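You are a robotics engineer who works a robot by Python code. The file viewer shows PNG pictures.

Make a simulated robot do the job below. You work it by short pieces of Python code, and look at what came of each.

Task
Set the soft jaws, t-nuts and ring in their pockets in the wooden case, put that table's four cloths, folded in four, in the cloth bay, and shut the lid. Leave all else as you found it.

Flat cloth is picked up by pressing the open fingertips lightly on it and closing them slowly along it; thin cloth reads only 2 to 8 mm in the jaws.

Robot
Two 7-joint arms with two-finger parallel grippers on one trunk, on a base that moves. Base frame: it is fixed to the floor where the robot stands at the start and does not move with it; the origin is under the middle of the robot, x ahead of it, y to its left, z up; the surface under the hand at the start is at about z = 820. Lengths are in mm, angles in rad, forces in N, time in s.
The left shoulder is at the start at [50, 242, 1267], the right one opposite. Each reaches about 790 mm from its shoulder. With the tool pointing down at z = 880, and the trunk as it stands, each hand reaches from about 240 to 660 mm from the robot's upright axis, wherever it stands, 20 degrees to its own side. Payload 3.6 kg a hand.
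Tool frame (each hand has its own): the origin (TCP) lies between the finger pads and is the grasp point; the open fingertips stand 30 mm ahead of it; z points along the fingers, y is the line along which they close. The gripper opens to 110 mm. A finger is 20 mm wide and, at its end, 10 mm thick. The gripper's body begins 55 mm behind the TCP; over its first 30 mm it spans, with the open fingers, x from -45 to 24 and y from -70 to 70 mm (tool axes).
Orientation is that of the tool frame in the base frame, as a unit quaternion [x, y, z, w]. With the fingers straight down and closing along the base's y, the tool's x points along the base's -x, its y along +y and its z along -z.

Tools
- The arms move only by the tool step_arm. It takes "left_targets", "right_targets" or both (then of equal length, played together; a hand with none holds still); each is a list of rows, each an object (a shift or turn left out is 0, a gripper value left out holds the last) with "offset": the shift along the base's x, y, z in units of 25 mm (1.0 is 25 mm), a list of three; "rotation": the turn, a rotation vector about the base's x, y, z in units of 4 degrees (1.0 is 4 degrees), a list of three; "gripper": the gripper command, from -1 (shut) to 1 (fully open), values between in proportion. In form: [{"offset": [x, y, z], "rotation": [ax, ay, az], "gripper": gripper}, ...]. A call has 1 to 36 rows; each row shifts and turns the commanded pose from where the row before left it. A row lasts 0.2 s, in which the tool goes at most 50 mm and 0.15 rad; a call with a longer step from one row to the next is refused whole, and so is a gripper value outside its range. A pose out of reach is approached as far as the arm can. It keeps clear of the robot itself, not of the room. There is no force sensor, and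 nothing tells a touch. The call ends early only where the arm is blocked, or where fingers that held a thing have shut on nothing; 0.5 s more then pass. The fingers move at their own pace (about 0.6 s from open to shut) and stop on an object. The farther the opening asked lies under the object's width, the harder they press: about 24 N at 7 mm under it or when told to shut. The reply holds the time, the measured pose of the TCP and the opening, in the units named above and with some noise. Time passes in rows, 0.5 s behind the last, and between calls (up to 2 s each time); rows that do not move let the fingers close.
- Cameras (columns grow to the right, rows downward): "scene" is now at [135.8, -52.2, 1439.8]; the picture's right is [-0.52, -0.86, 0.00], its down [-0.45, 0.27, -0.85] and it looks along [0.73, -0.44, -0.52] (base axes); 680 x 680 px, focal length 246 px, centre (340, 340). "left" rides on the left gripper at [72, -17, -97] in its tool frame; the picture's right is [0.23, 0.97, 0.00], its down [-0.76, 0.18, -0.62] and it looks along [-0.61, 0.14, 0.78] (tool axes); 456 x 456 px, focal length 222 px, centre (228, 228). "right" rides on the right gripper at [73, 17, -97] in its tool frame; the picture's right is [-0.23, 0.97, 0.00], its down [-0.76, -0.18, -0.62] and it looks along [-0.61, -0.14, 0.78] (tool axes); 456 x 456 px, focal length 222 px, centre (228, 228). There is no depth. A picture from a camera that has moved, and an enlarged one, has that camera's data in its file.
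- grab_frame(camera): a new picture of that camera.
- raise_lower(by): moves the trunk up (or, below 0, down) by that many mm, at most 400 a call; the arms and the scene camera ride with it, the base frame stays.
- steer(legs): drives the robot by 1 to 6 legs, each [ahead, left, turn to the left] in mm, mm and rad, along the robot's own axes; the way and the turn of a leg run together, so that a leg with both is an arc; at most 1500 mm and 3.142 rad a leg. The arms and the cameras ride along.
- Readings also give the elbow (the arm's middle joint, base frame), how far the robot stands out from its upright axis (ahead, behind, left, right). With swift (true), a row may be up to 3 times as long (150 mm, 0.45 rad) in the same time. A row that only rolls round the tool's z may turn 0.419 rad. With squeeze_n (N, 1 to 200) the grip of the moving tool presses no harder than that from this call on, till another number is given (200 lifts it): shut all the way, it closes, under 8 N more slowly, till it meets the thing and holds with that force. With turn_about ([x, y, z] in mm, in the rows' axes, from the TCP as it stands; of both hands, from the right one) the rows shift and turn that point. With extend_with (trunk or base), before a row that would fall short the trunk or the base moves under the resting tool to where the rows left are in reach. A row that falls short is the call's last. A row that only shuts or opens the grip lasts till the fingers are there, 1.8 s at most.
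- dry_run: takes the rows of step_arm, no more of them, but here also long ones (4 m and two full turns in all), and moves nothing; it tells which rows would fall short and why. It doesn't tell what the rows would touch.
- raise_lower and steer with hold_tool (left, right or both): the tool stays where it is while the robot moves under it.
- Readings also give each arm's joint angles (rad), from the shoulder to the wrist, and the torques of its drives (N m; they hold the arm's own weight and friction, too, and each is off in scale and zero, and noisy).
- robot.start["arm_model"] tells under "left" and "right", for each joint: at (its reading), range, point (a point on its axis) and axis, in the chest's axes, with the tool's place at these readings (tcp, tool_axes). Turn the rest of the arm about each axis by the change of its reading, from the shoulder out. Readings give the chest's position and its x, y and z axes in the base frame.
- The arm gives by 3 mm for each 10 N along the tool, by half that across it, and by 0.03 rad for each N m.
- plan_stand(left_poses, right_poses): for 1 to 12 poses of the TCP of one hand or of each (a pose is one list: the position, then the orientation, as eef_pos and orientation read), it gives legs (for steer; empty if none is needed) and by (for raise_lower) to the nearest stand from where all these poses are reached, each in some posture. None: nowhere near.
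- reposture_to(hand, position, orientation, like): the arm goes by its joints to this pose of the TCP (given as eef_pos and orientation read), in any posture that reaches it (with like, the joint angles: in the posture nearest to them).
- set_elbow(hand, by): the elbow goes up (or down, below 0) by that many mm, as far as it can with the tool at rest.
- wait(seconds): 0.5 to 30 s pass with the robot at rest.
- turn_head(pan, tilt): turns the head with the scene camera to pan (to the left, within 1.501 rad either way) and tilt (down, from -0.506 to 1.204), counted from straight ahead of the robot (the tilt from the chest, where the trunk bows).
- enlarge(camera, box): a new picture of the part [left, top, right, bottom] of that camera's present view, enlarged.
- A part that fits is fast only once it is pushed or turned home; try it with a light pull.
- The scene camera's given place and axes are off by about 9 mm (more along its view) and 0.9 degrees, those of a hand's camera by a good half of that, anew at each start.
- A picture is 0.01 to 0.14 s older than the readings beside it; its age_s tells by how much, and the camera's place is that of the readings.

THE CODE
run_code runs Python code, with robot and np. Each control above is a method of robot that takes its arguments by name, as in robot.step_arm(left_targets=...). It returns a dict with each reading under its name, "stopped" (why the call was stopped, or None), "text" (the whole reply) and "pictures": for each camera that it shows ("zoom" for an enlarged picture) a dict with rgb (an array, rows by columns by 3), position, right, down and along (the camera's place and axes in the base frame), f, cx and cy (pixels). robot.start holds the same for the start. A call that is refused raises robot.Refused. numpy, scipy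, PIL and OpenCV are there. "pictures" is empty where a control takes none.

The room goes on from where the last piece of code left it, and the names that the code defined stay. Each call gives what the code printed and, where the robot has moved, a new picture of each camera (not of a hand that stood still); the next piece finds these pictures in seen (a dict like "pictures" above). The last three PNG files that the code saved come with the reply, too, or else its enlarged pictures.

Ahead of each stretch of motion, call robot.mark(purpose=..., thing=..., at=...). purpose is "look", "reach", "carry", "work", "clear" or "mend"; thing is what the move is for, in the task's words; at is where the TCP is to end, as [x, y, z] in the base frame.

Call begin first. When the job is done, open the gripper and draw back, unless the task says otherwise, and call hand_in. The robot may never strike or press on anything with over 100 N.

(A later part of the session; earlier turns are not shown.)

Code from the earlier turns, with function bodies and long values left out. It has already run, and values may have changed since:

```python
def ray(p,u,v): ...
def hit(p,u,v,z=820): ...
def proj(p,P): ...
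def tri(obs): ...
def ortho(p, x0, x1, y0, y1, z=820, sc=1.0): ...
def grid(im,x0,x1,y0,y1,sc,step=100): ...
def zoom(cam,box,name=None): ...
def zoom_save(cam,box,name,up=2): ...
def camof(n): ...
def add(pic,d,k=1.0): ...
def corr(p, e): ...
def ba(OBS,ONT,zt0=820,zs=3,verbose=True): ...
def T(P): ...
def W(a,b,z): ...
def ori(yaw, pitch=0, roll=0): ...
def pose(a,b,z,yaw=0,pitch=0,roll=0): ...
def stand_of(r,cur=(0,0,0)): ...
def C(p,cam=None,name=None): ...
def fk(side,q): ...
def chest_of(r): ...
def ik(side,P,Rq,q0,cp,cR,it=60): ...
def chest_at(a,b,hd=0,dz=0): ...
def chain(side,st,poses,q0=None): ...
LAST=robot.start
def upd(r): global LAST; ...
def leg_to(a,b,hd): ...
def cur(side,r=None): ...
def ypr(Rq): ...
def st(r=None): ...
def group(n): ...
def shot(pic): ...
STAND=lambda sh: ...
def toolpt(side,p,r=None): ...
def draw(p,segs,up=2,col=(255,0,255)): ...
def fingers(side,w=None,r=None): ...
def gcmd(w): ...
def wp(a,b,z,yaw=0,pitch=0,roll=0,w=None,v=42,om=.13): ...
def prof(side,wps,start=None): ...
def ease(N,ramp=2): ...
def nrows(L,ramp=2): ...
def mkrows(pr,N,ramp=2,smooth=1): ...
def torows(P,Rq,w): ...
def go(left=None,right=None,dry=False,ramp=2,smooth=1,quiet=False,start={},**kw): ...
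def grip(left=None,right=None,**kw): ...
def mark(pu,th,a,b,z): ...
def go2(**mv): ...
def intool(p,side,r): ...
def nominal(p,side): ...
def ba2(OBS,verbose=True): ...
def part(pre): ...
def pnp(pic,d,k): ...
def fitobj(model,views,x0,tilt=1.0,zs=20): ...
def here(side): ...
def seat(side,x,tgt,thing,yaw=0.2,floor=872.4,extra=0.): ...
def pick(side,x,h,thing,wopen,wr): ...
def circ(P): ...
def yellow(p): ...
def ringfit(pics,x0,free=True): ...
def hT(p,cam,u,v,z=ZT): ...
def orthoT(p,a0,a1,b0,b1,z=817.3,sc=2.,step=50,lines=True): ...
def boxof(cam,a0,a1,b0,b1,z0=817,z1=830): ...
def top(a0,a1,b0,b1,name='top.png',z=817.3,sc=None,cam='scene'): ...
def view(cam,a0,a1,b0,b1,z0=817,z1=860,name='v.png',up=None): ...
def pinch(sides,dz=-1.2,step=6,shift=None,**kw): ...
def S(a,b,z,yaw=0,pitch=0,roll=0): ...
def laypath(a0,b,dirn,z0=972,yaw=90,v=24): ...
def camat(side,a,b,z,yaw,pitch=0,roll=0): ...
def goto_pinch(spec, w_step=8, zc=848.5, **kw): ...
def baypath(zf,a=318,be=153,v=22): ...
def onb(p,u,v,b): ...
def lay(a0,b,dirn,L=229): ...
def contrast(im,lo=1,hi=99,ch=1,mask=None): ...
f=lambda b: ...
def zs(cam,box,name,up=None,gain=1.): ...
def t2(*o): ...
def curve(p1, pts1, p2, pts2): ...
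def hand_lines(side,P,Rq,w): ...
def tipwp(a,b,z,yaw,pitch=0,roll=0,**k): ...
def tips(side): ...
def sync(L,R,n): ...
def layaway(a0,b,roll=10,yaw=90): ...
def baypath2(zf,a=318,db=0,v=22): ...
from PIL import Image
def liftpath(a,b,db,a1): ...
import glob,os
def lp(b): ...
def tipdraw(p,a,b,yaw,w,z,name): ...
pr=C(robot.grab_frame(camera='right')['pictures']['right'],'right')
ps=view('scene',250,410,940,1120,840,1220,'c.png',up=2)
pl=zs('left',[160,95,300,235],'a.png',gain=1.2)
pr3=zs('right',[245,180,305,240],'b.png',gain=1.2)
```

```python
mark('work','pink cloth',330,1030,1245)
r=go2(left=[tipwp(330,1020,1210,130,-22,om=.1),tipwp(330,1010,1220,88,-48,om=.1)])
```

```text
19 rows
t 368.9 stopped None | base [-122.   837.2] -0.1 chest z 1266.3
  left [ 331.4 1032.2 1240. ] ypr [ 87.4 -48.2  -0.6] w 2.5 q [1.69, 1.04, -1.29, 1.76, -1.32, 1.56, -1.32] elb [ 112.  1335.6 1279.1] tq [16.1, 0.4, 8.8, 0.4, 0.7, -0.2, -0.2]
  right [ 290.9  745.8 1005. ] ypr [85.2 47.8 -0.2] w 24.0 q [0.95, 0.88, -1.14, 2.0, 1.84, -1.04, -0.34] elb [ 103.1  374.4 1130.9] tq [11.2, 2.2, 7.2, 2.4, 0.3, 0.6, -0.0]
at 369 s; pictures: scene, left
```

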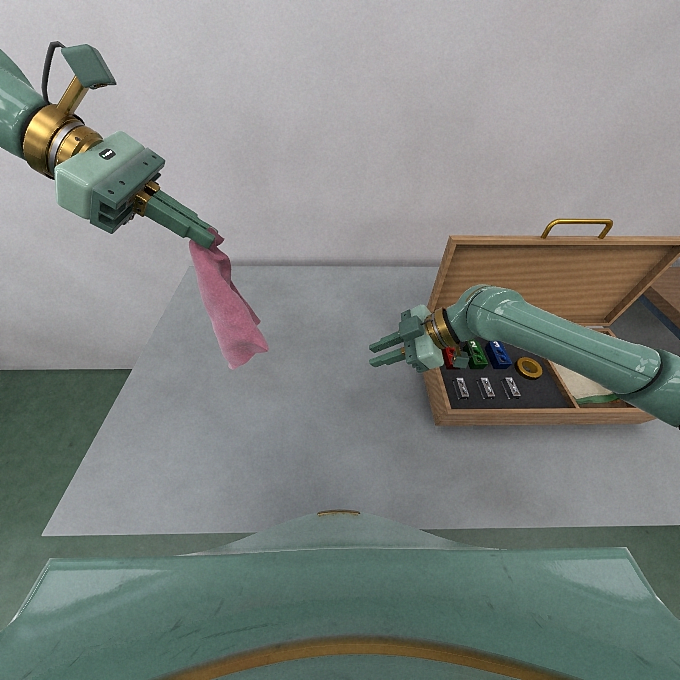

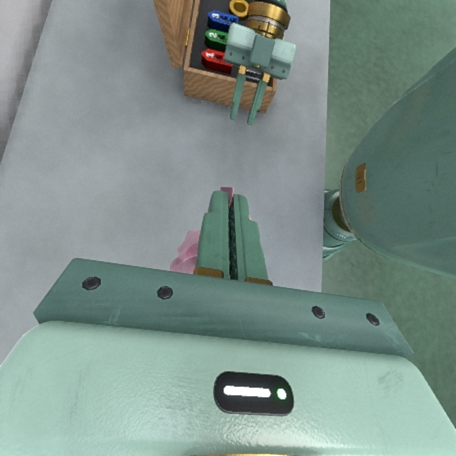

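```python
ps=view('scene',250,410,900,1100,880,1240,'c.png',up=2)
pl=zs('left',[150,90,330,270],'a.png',gain=1.2)
pr=C(robot.grab_frame(camera='right')['pictures']['right'],'right')
Image.fromarray(pr['rgb']).resize((912,912),Image.BICUBIC).save('b.png')
```

```text
at 371 s; pictures: c.png, a.png, b.png
```

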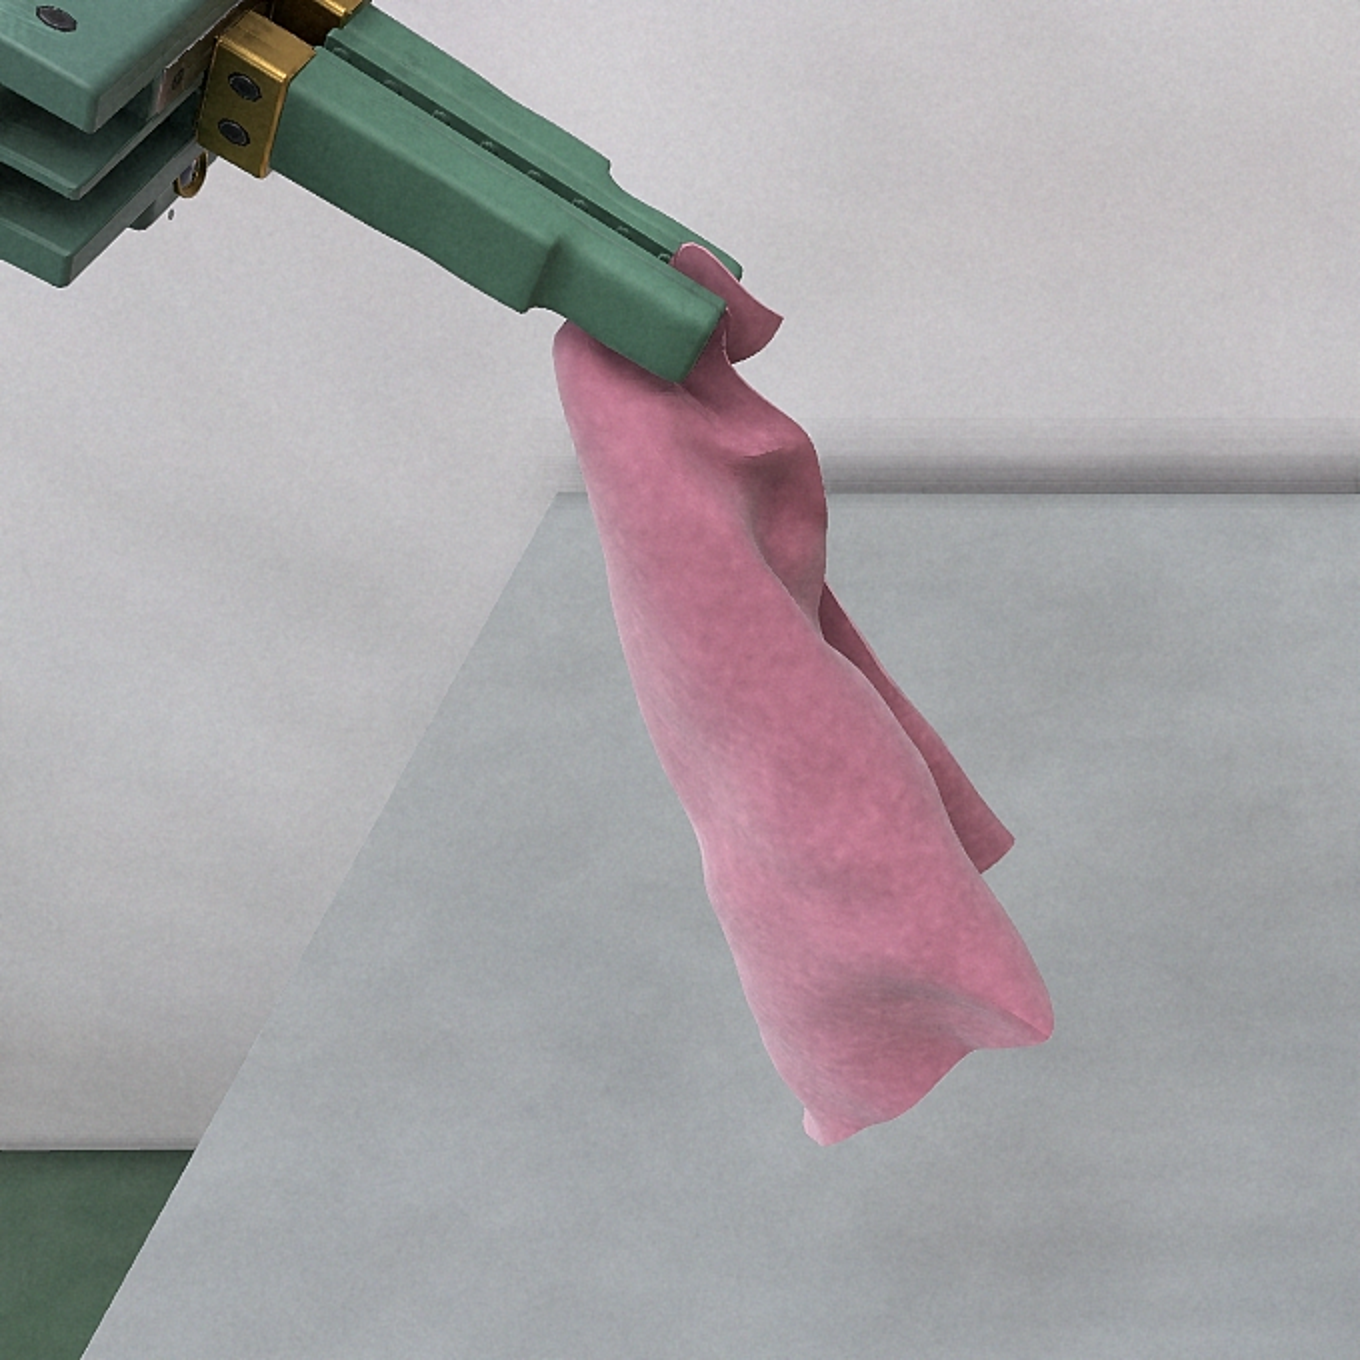

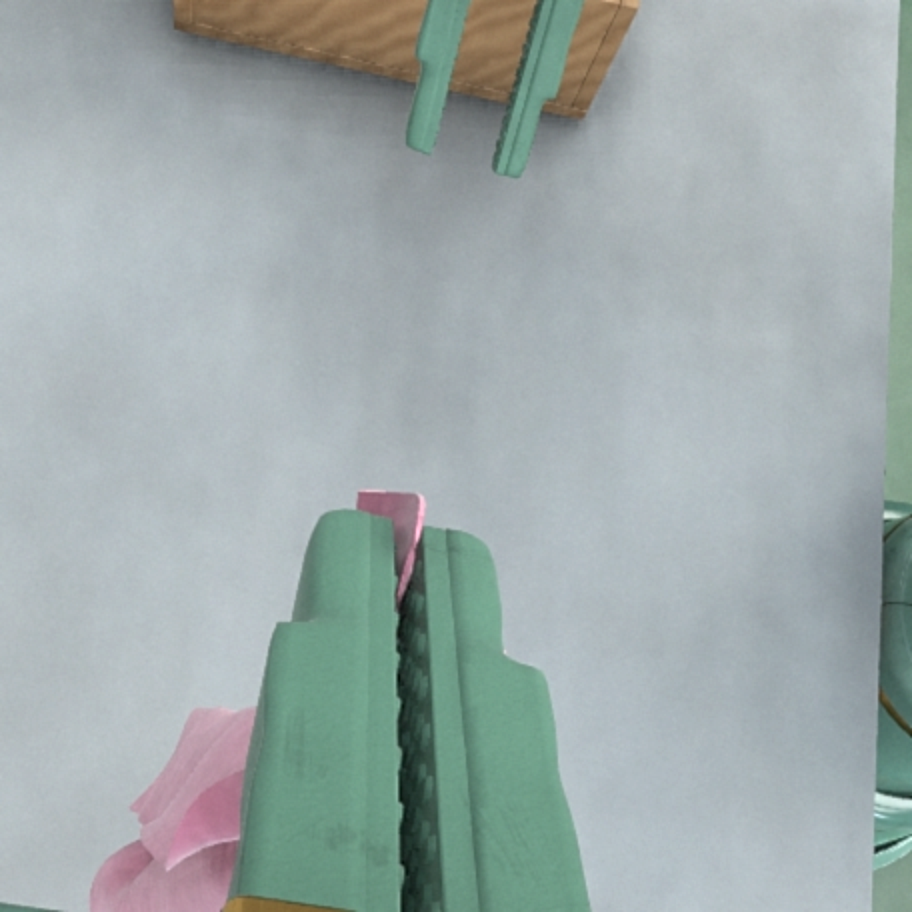

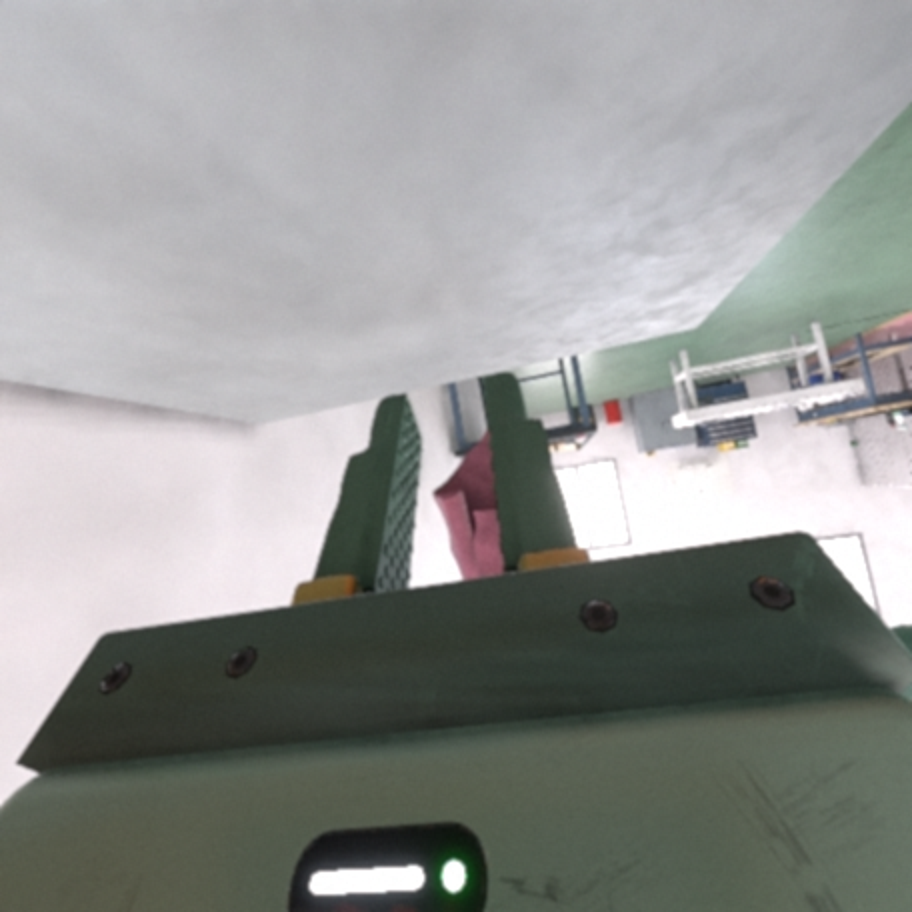

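```python
mark('reach','pink cloth',330,880,1015)
r=go2(right=[wp(325,880,1015,90,86,w=24,om=.12)])
pr=zs('right',[120,20,340,240],'b.png',gain=1.3)
ps=view('scene',250,410,900,1100,880,1240,'c.png',up=2)
```

```text
8 rows
t 372.6 stopped None | base [-122.1  837.2] -0.1 chest z 1266.3
  left [ 331.4 1032.3 1240. ] ypr [ 87.6 -48.1  -0.4] w 2.5 q [1.69, 1.04, -1.29, 1.76, -1.32, 1.56, -1.32] elb [ 112.  1335.6 1279.1] tq [15.8, 0.3, 8.9, 0.4, 0.8, -0.3, -0.3]
  right [ 325.2  880.3 1015.5] ypr [89.5 86.1  0.6] w 24.0 q [0.65, 0.38, -0.86, 1.55, 2.3, -0.95, -1.12] elb [ 104.6  502.1 1023.9] tq [12.2, -0.4, 5.4, 5.1, 0.6, 0.5, 0.1]
at 373 s; pictures: scene, right, b.png, c.png
```

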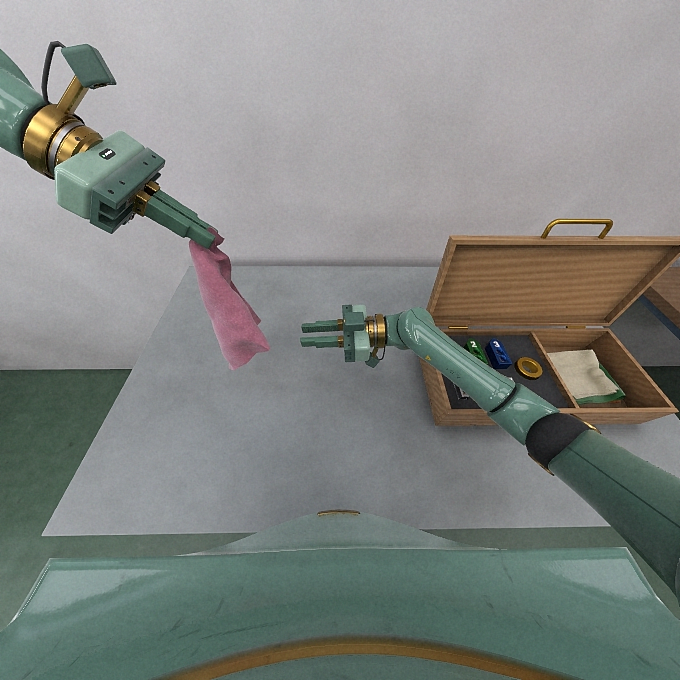

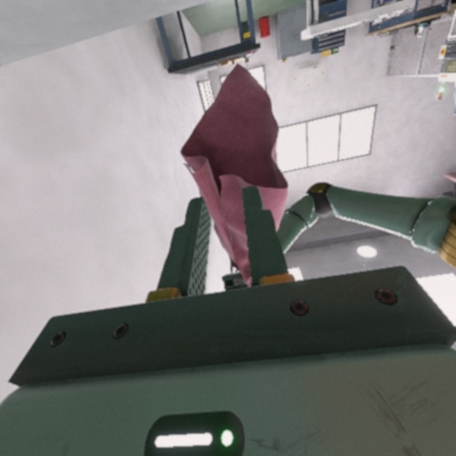

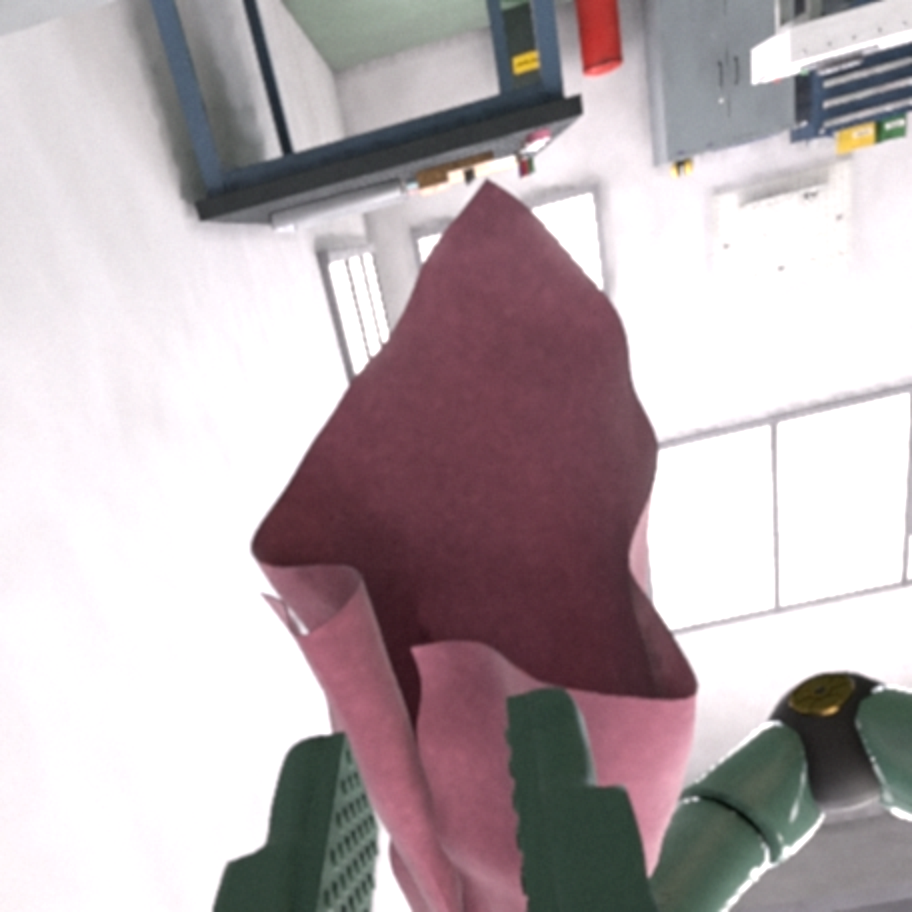

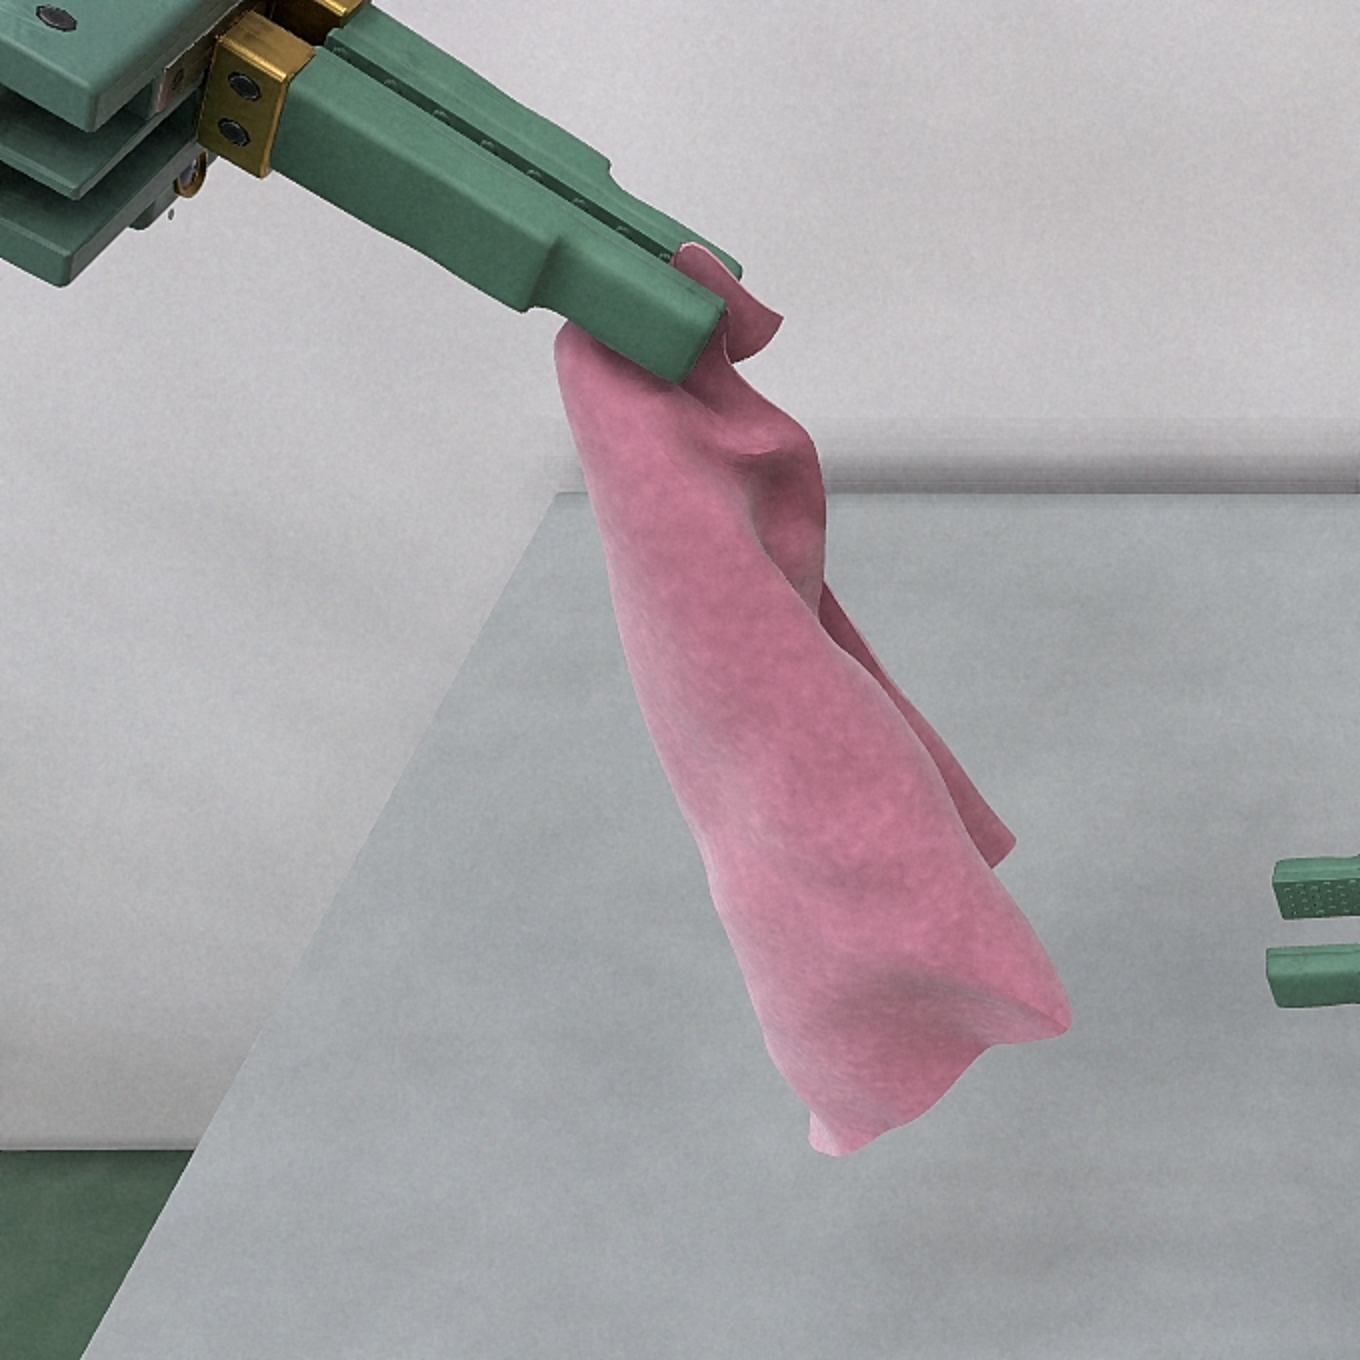

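```python
pr_old=C(dict(seen_old),'right') if 'seen_old' in globals() else None
import json
fs=sorted(glob.glob('pics/*right*.png'));print(fs[-5:])
pr=zs('right',[170,135,300,265],'b.png',gain=1.4)
pl=zs('left',[160,215,230,285],'a.png',gain=1.1)
ps=view('scene',250,410,900,1100,880,1240,'c.png',up=2)
print(T(np.array(pr['position'])),T(np.array(pl['position'])),T(np.array(ps['position'])))
```

```text
['pics/519_right.png', 'pics/521_right.png', 'pics/533_right.png', 'pics/537_right.png', 'pics/543_right.png']
[306.7 780.1 945.7] [ 349.2 1053.9 1369.2] [  21.9  844.7 1412.4]
at 373 s; pictures: b.png, a.png, c.png
```

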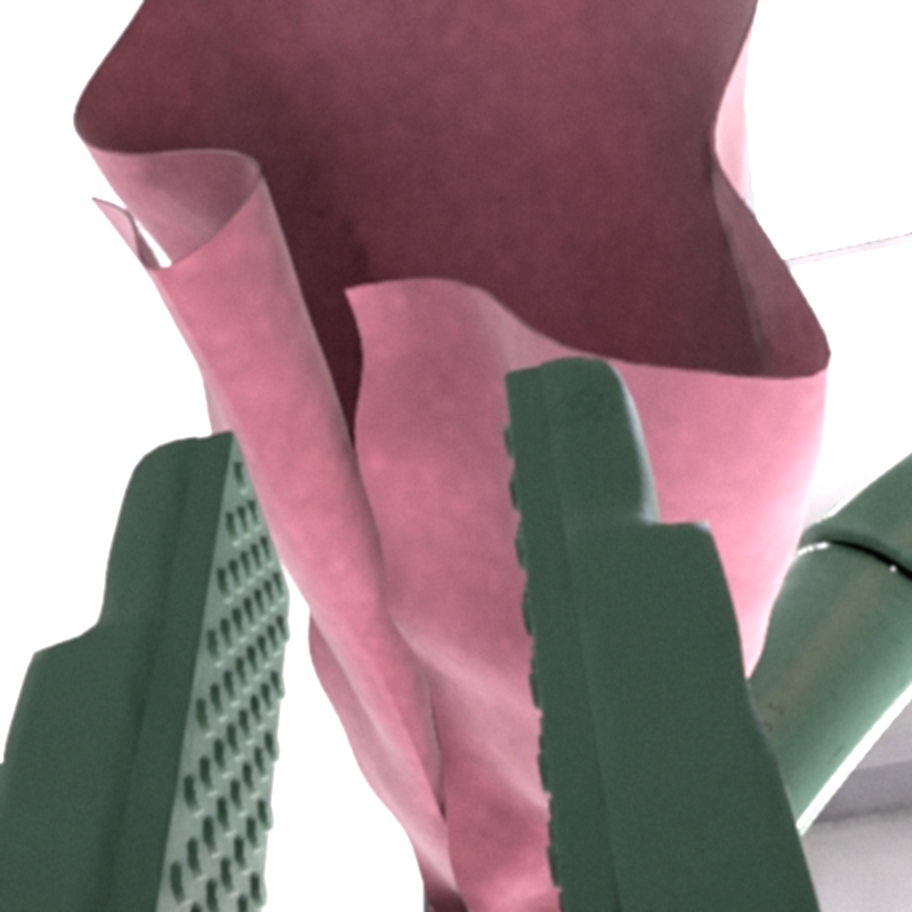

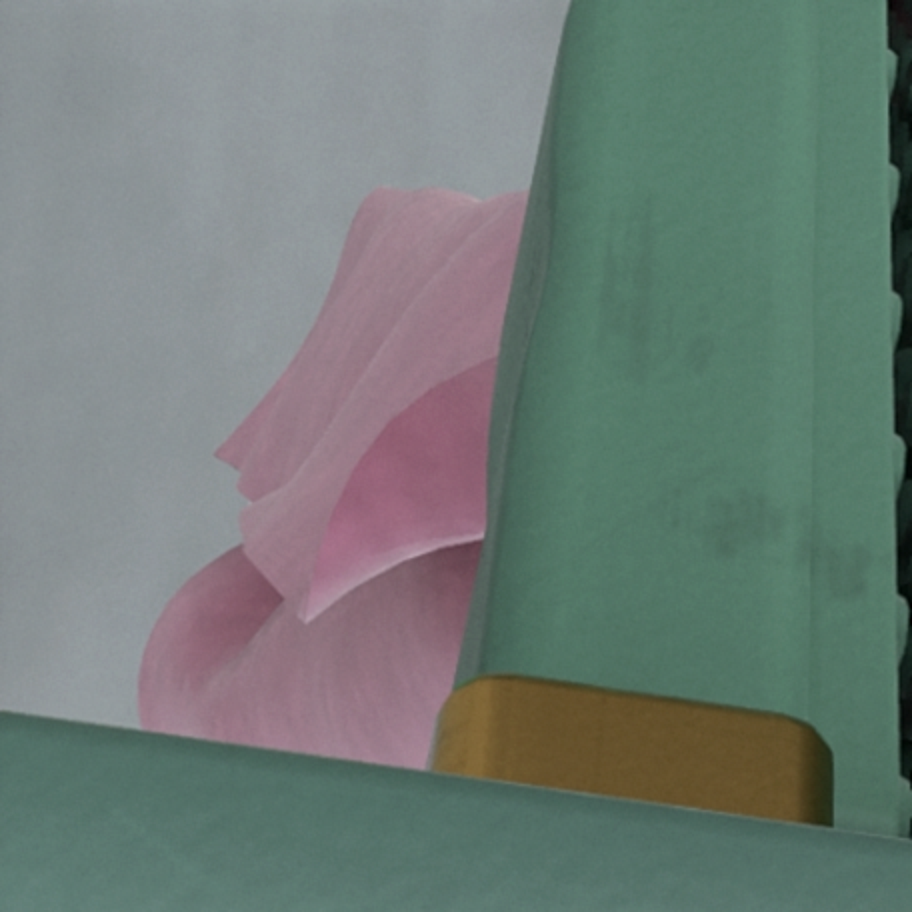

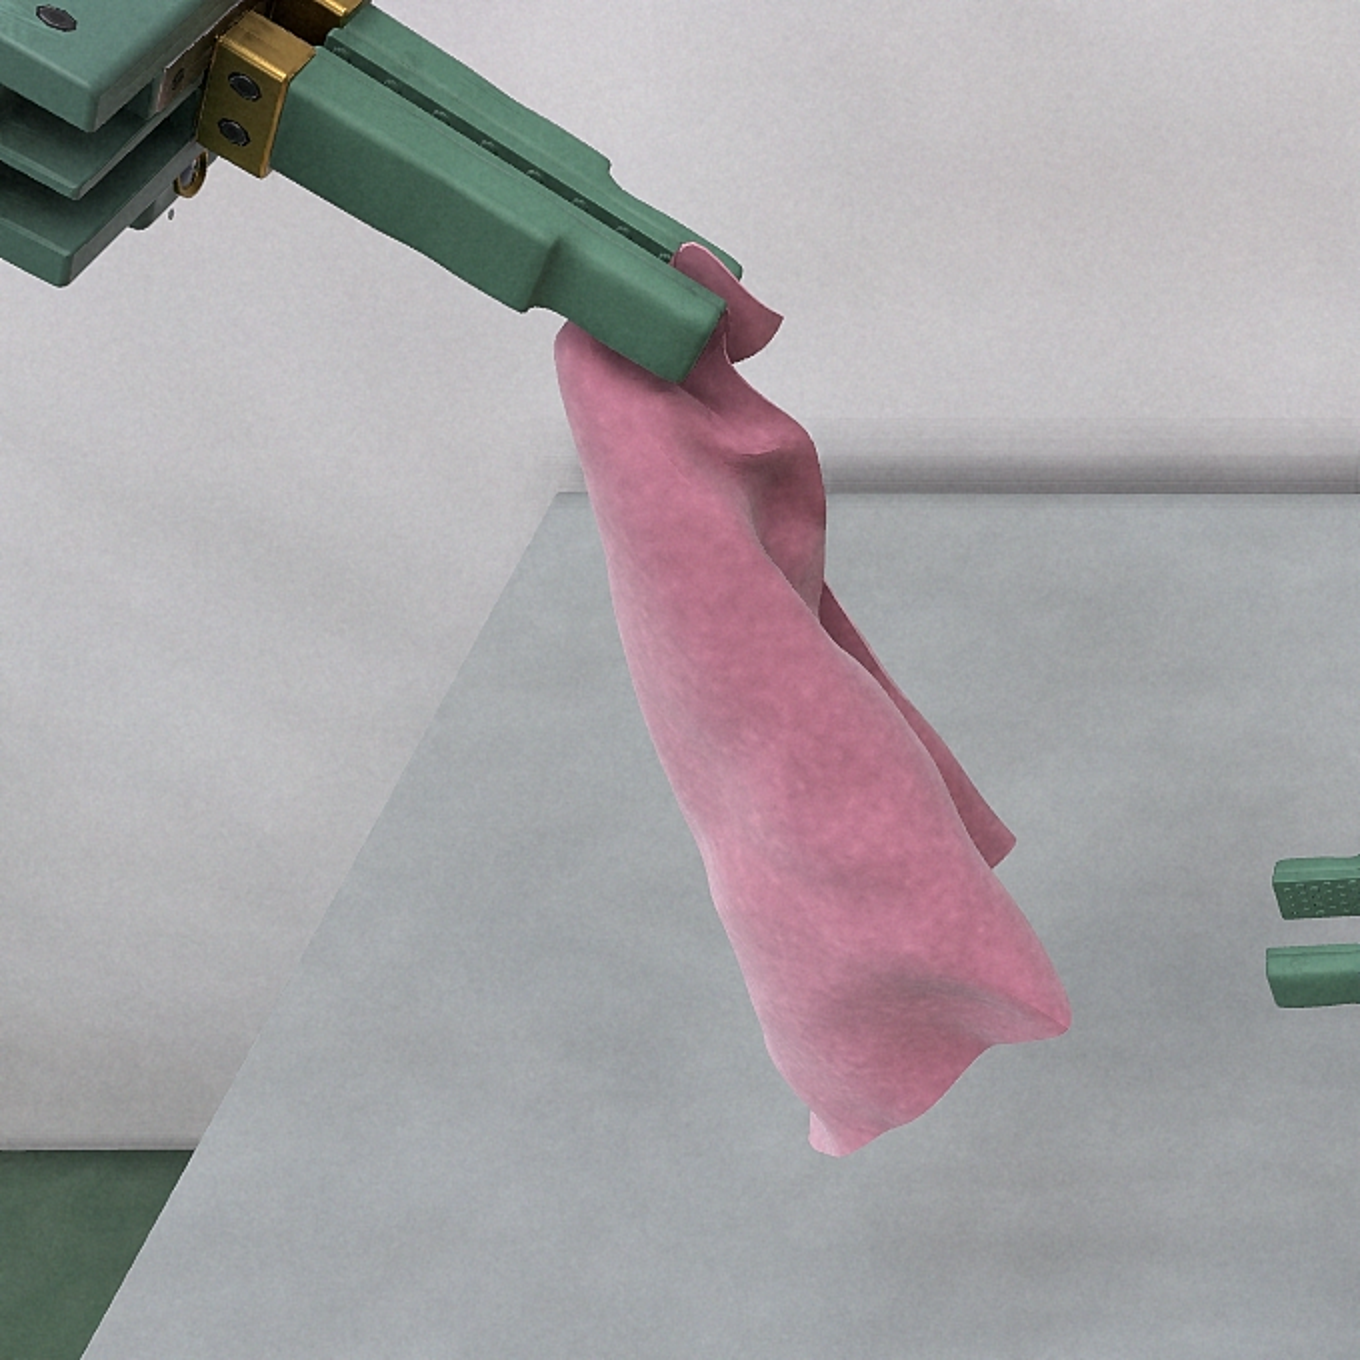

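```python
print(open('pics/533_right.json').read()[:600])
print('C',t2((pr,93,198),(pl,214,456)))
print('roll',t2((pr,165,268),(pl,372,188)),t2((pr,165,268),(ps,1017,843)))
print('lobe',t2((pr,75,120),(pl,140,690)))
print('E',t2((pr,830,360),(ps,1070,1022)))
Image.open('pics/533_right.png').crop((205,205,265,295)).resize((720,1080),Image.BICUBIC).save('a.png')
```

```text
{"position": [695.4, -70.1, 1016.2], "right": [-0.79, 0.5903, 0.1652], "down": [0.177, -0.0382, 0.9834], "along": [0.5869, 0.8062, -0.0743], "f": 222.3, "cx": 228.0, "cy": 228.0, "age_s": 0.03}
C (array([ 375.5, 1033.3, 1014. ]), array([2.8, 2.8]))
roll (array([ 360.4,  999.5, 1017.1]), array([1.5, 1.5])) (array([ 360.6, 1000.7, 1016.5]), array([1.9, 1.9]))
lobe (array([ 381.2, 1061.4, 1007.6]), array([3.6, 3.6]))
E (array([ 274.2,  966.3, 1036.4]), array([0., 0.]))
at 373 s; pictures: a.png
```

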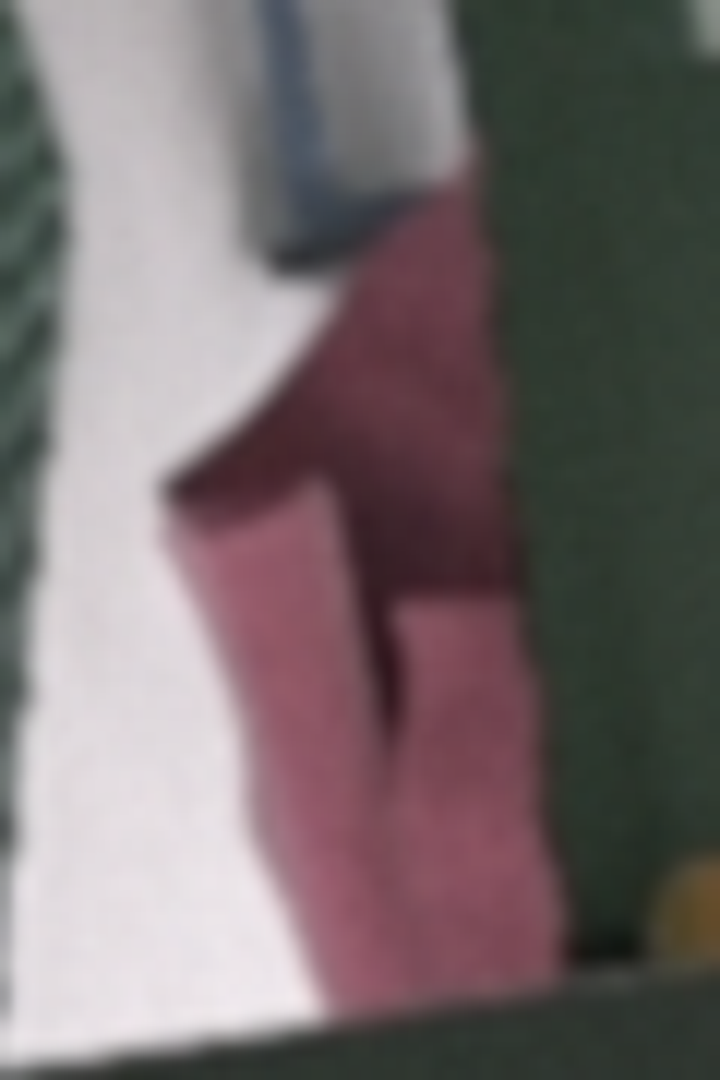

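```python
po=json.load(open('pics/533_right.json'));po['rgb']=np.array(Image.open('pics/533_right.png').convert('RGB'));po=C(po,'right')
o=lambda x,y:(po,2*(205+x/12),2*(205+y/12))
print('B',t2((pr,345,290),o(388,600)))
print('inner roll',t2((pr,258,165),o(322,482)))
print('lobe',t2((pr,75,120),o(160,490)))
for px in [(345,290),(362,345),(355,430),(430,279),(490,293),(540,335),(620,362),(750,377)]:
    d=T(hit(pr,px[0]/2,px[1]/2,1040))-T(np.array(pr['position']));c=T(np.array(pr['position']))
    print(px,[np.round(c+d*(b-c[1])/d[1]).astype(int).tolist() for b in (980,1000,1020,1040)])
```

```text
B (array([ 338.7, 1007.3, 1029.2]), array([0.5, 0.5]))
inner roll (array([ 348.1, 1017.9, 1010.9]), array([0.3, 0.3]))
lobe (array([ 384.9, 1059.5, 1007.7]), array([0.5, 0.5]))
(345, 290) [[334, 980, 1019], [337, 1000, 1026], [340, 1020, 1034], [343, 1040, 1041]]
(362, 345) [[334, 980, 1027], [337, 1000, 1035], [339, 1020, 1044], [342, 1040, 1052]]
(355, 430) [[338, 980, 1039], [341, 1000, 1049], [344, 1020, 1058], [347, 1040, 1068]]
(430, 279) [[323, 980, 1020], [325, 1000, 1027], [326, 1020, 1035], [328, 1040, 1042]]
(490, 293) [[315, 980, 1024], [316, 1000, 1031], [317, 1020, 1039], [318, 1040, 1047]]
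(540, 335) [[310, 980, 1031], [310, 1000, 1039], [311, 1020, 1048], [311, 1040, 1057]]
(620, 362) [[300, 980, 1037], [299, 1000, 1046], [299, 1020, 1055], [298, 1040, 1065]]
(750, 377) [[283, 980, 1043], [280, 1000, 1053], [278, 1020, 1063], [276, 1040, 1072]]
at 373 s; pictures: none, as the robot has not moved
```

```python
np.set_printoptions(precision=2,suppress=True)
print(robot.start['arm_model']['right']['range'])
stn=(-122.1,837.2,-0.1,0)
for yaw in (15,0,-20,-40):
  for el in (40,55):
    Rr=ori(yaw,0,90+el);tp=np.array([324,1008,1140.]);P=T(W(*tp)-Rr.apply([0,0,30]))
    chain('right',stn,[(P[0],P[1],P[2],yaw,0,90+el)],LAST['right_joint angles'])
```

```text
[[-1.15192, 2.96706], [-0.40143, 2.56563], [-2.56563, 2.56563], [0.03491, 2.51327], [-2.86234, 2.86234], [-2.86234, 2.86234], [-3.00197, 3.00197]]
right (np.float64(329.9480067382243), np.float64(985.8017366491845), np.float64(1120.7163717094038), 15, 0, 130) [0.71, -0.3, -0.47, 0.83, 2.86, -1.67, 0.28] 0.0 0.0 elbow [ 122.17  698.69 1044.56]
right (np.float64(328.45357516649045), np.float64(991.3790312033302), np.float64(1115.4254386713303), 15, 0, 145) [0.79, -0.4, -0.04, 0.44, 2.86, -2.1, 0.34] 55.6 0.123 elbow [ 136.51  717.95 1068.59]
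right (np.float64(324.0), np.float64(985.0186667064306), np.float64(1120.7163717094038), 0, 0, 130) [0.57, -0.18, -0.64, 1.13, 2.86, -1.23, -0.07] 0.0 0.0 elbow [  91.54  667.29 1010.23]
right (np.float64(323.9999999999999), np.float64(990.7927069094685), np.float64(1115.4254386713303), 0, 0, 145) [0.57, -0.4, -0.28, 0.79, 2.86, -1.71, 0.01] 24.3 0.069 elbow [  85.61  724.38 1029.54]
right (np.float64(316.1399210931184), np.float64(986.4046106882113), np.float64(1120.7163717094038), -20, 0, 130) [0.4, -0.16, -0.68, 1.37, 2.83, -0.83, -0.52] 0.0 0.0 elbow [ 44.66 663.97 984.97]
right (np.float64(318.1147591509297), np.float64(991.8304336591273), np.float64(1115.4254386713303), -20, 0, 145) [0.4, -0.4, -0.39, 1.02, 2.86, -1.4, -0.42] 15.0 0.048 elbow [  40.91  727.25 1006.72]
right (np.float64(309.22788370481675), np.float64(990.395277334996), np.float64(1120.7163717094038), -40, 0, 130) [0.2, -0.3, -0.62, 1.46, 2.79, -0.67, -0.95] 0.0 0.0 elbow [-14.85 704.85 979.51]
right (np.float64(312.93936520516155), np.float64(994.8184487468787), np.float64(1115.4254386713303), -40, 0, 145) [0.27, -0.4, -0.41, 1.12, 2.86, -1.24, -0.84] 38.3 0.128 elbow [  5.16 727.76 994.2 ]
at 373 s; pictures: none, as the robot has not moved
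```

```python
def Pfromtip(a,b,z,*o): return T(W(a,b,z)-ori(*o).apply([0,0,30]))
def ch1(side,pose,q0):
    import io,contextlib
    s=io.StringIO()
    with contextlib.redirect_stdout(s): chain(side,stn,pose,q0)
    return s.getvalue().strip().split('\n')[-1].split(') [')[-1]
for tp in [(324,1008,1045),(324,1008,1140),(324,930,1140),(324,930,1220),(380,900,1220),(324,850,1200)]:
  for el in (28,38):
    for yaw in (0,):
      P=Pfromtip(*tp,yaw,0,90+el);print(tp,el,yaw,ch1('right',[(*P,yaw,0,90+el)],LAST['right_joint angles']))
```

```text
(324, 1008, 1045) 28 0 0.59, -0.1, -0.73, 0.97, 2.85, -1.27, -0.13] 0.0 0.0 elbow [  97.19  646.86 1009.  ]
(324, 1008, 1045) 38 0 0.6, -0.29, -0.46, 0.68, 2.86, -1.64, -0.09] 0.0 0.0 elbow [  95.8   697.72 1023.64]
(324, 1008, 1140) 28 0 0.68, 0.02, -0.86, 1.33, 2.82, -0.9, -0.07] 0.0 0.0 elbow [ 119.44  609.58 1020.06]
(324, 1008, 1140) 38 0 0.59, -0.14, -0.68, 1.17, 2.85, -1.17, -0.08] 0.0 0.0 elbow [  95.39  657.08 1010.07]
(324, 930, 1140) 28 0 0.62, 0.21, -0.78, 1.5, 2.85, -0.97, 0.04] 0.0 0.0 elbow [ 102.75  550.75 1011.46]
(324, 930, 1140) 38 0 0.51, 0.03, -0.6, 1.37, 2.86, -1.21, 0.06] 0.0 0.0 elbow [ 78.87 603.02 993.11]
(324, 930, 1220) 28 0 0.76, 0.28, -0.83, 1.67, 2.83, -0.74, 0.11] 0.0 0.0 elbow [ 134.65  530.13 1041.45]
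(324, 930, 1220) 38 0 0.63, 0.11, -0.69, 1.57, 2.86, -0.92, 0.07] 0.0 0.0 elbow [ 107.87  578.35 1011.68]
(380, 900, 1220) 28 0 0.82, 0.23, -0.71, 1.44, 2.85, -0.98, 0.24] 0.0 0.0 elbow [ 149.74  542.28 1052.89]
(380, 900, 1220) 38 0 0.71, 0.06, -0.54, 1.35, 2.86, -1.14, 0.22] 0.0 0.0 elbow [ 130.39  591.06 1028.58]
(324, 850, 1200) 28 0 0.63, 0.41, -0.66, 1.72, 2.86, -0.94, 0.24] 0.0 0.0 elbow [  98.36  488.05 1027.62]
(324, 850, 1200) 38 0 0.51, 0.22, -0.51, 1.64, 2.86, -1.11, 0.25] 0.0 0.0 elbow [ 76.62 542.28 996.95]
at 373 s; pictures: none, as the robot has not moved
```

```python
def hempose(hem,yaw,el,w,back=0,drop=0,push=3,**k):
    h=np.array([-np.sin(np.radians(yaw)),np.cos(np.radians(yaw)),0]);e=np.radians(el);zz=np.array([0,0,1.])
    off=w/2*np.sin(e);ins=2*off-push
    Tc=np.array(hem,float)+h*(off-push)+zz*(ins*np.tan(e)+w/2*np.cos(e)-1-drop)-back*(h*np.cos(e)+zz*np.sin(e))
    return tipwp(*Tc,yaw,0,90+el,w=w,**k)
hem=(324,1010.6,1120)
mv=dict(left=[tipwp(330,1010,1310,72.5,-48,v=14)],right=[hempose(hem,-10,35,40,back=60,drop=8,om=.12)])
go(dry=True,**mv)
go(dry=True,right=[hempose(hem,-10,35,40,back=60,drop=8,om=.12),hempose(hem,-10,35,40,drop=0)]);
```

```text
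16 rows: every row is in reach
17 rows: every row is in reach
at 373 s; pictures: scene
```

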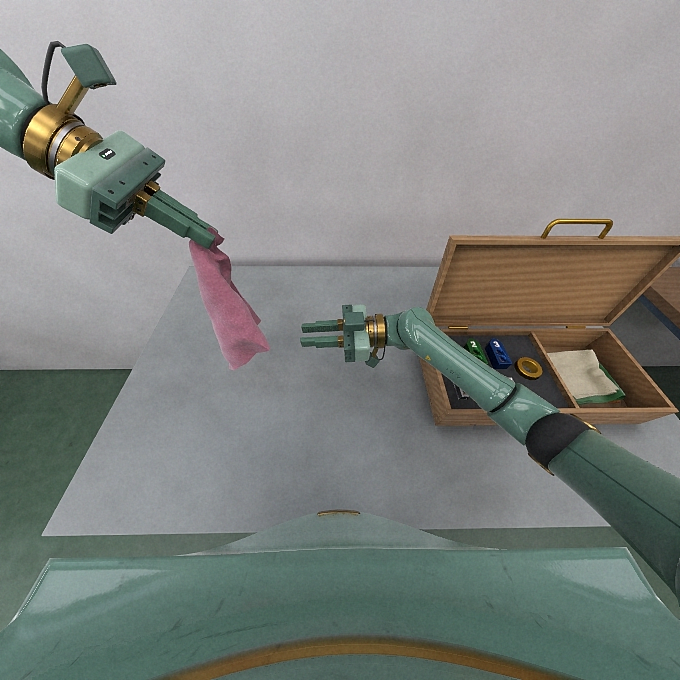

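```python
mark('reach','pink cloth',312,945,1092)
r=go(**mv)
```

```text
16 rows
t 376.8 stopped None | base [-122.    837.21] -0.1 chest z 1266.0
  left [ 336.35 1030.91 1329.9 ] ypr [ 72.84 -48.02   0.26] w 2.5 q [1.91, 0.83, -1.32, 1.41, -1.35, 2.03, -1.7] elb [ 151.83 1292.75 1329.  ] tq [19.3, -0.6, 8.1, 0.4, 0.9, 0.1, -0.2]
  right [ 312.95  947.   1090.1 ] ypr [-10.04   0.33 125.2 ] w 38.0 q [0.35, -0.12, -0.51, 1.4, 2.57, -1.1, -0.04] elb [ 34.69 649.48 974.  ] tq [9.9, -6.2, 0.5, 5.8, 0.5, 0.1, 0.0]
at 377 s; pictures: scene, right, left
```

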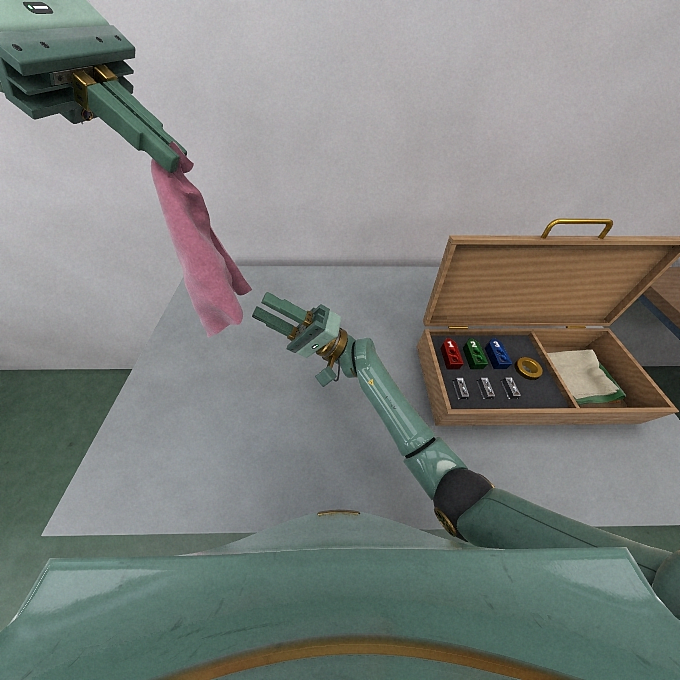

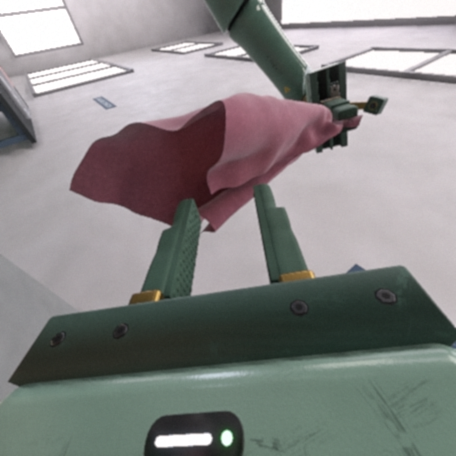

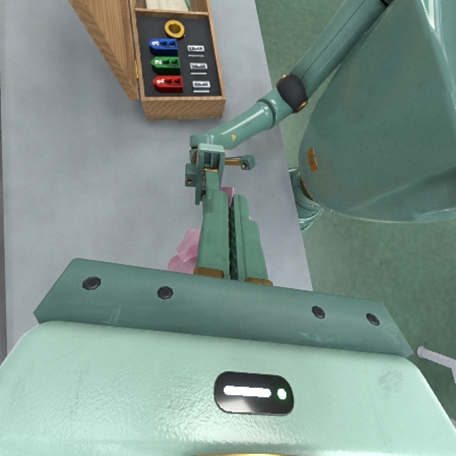

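```python
pr=zs('right',[110,60,350,300],'b.png',gain=1.3)
ps=view('scene',270,390,930,1080,1040,1220,'c.png',up=2)
```

```text
at 377 s; pictures: b.png, c.png
```

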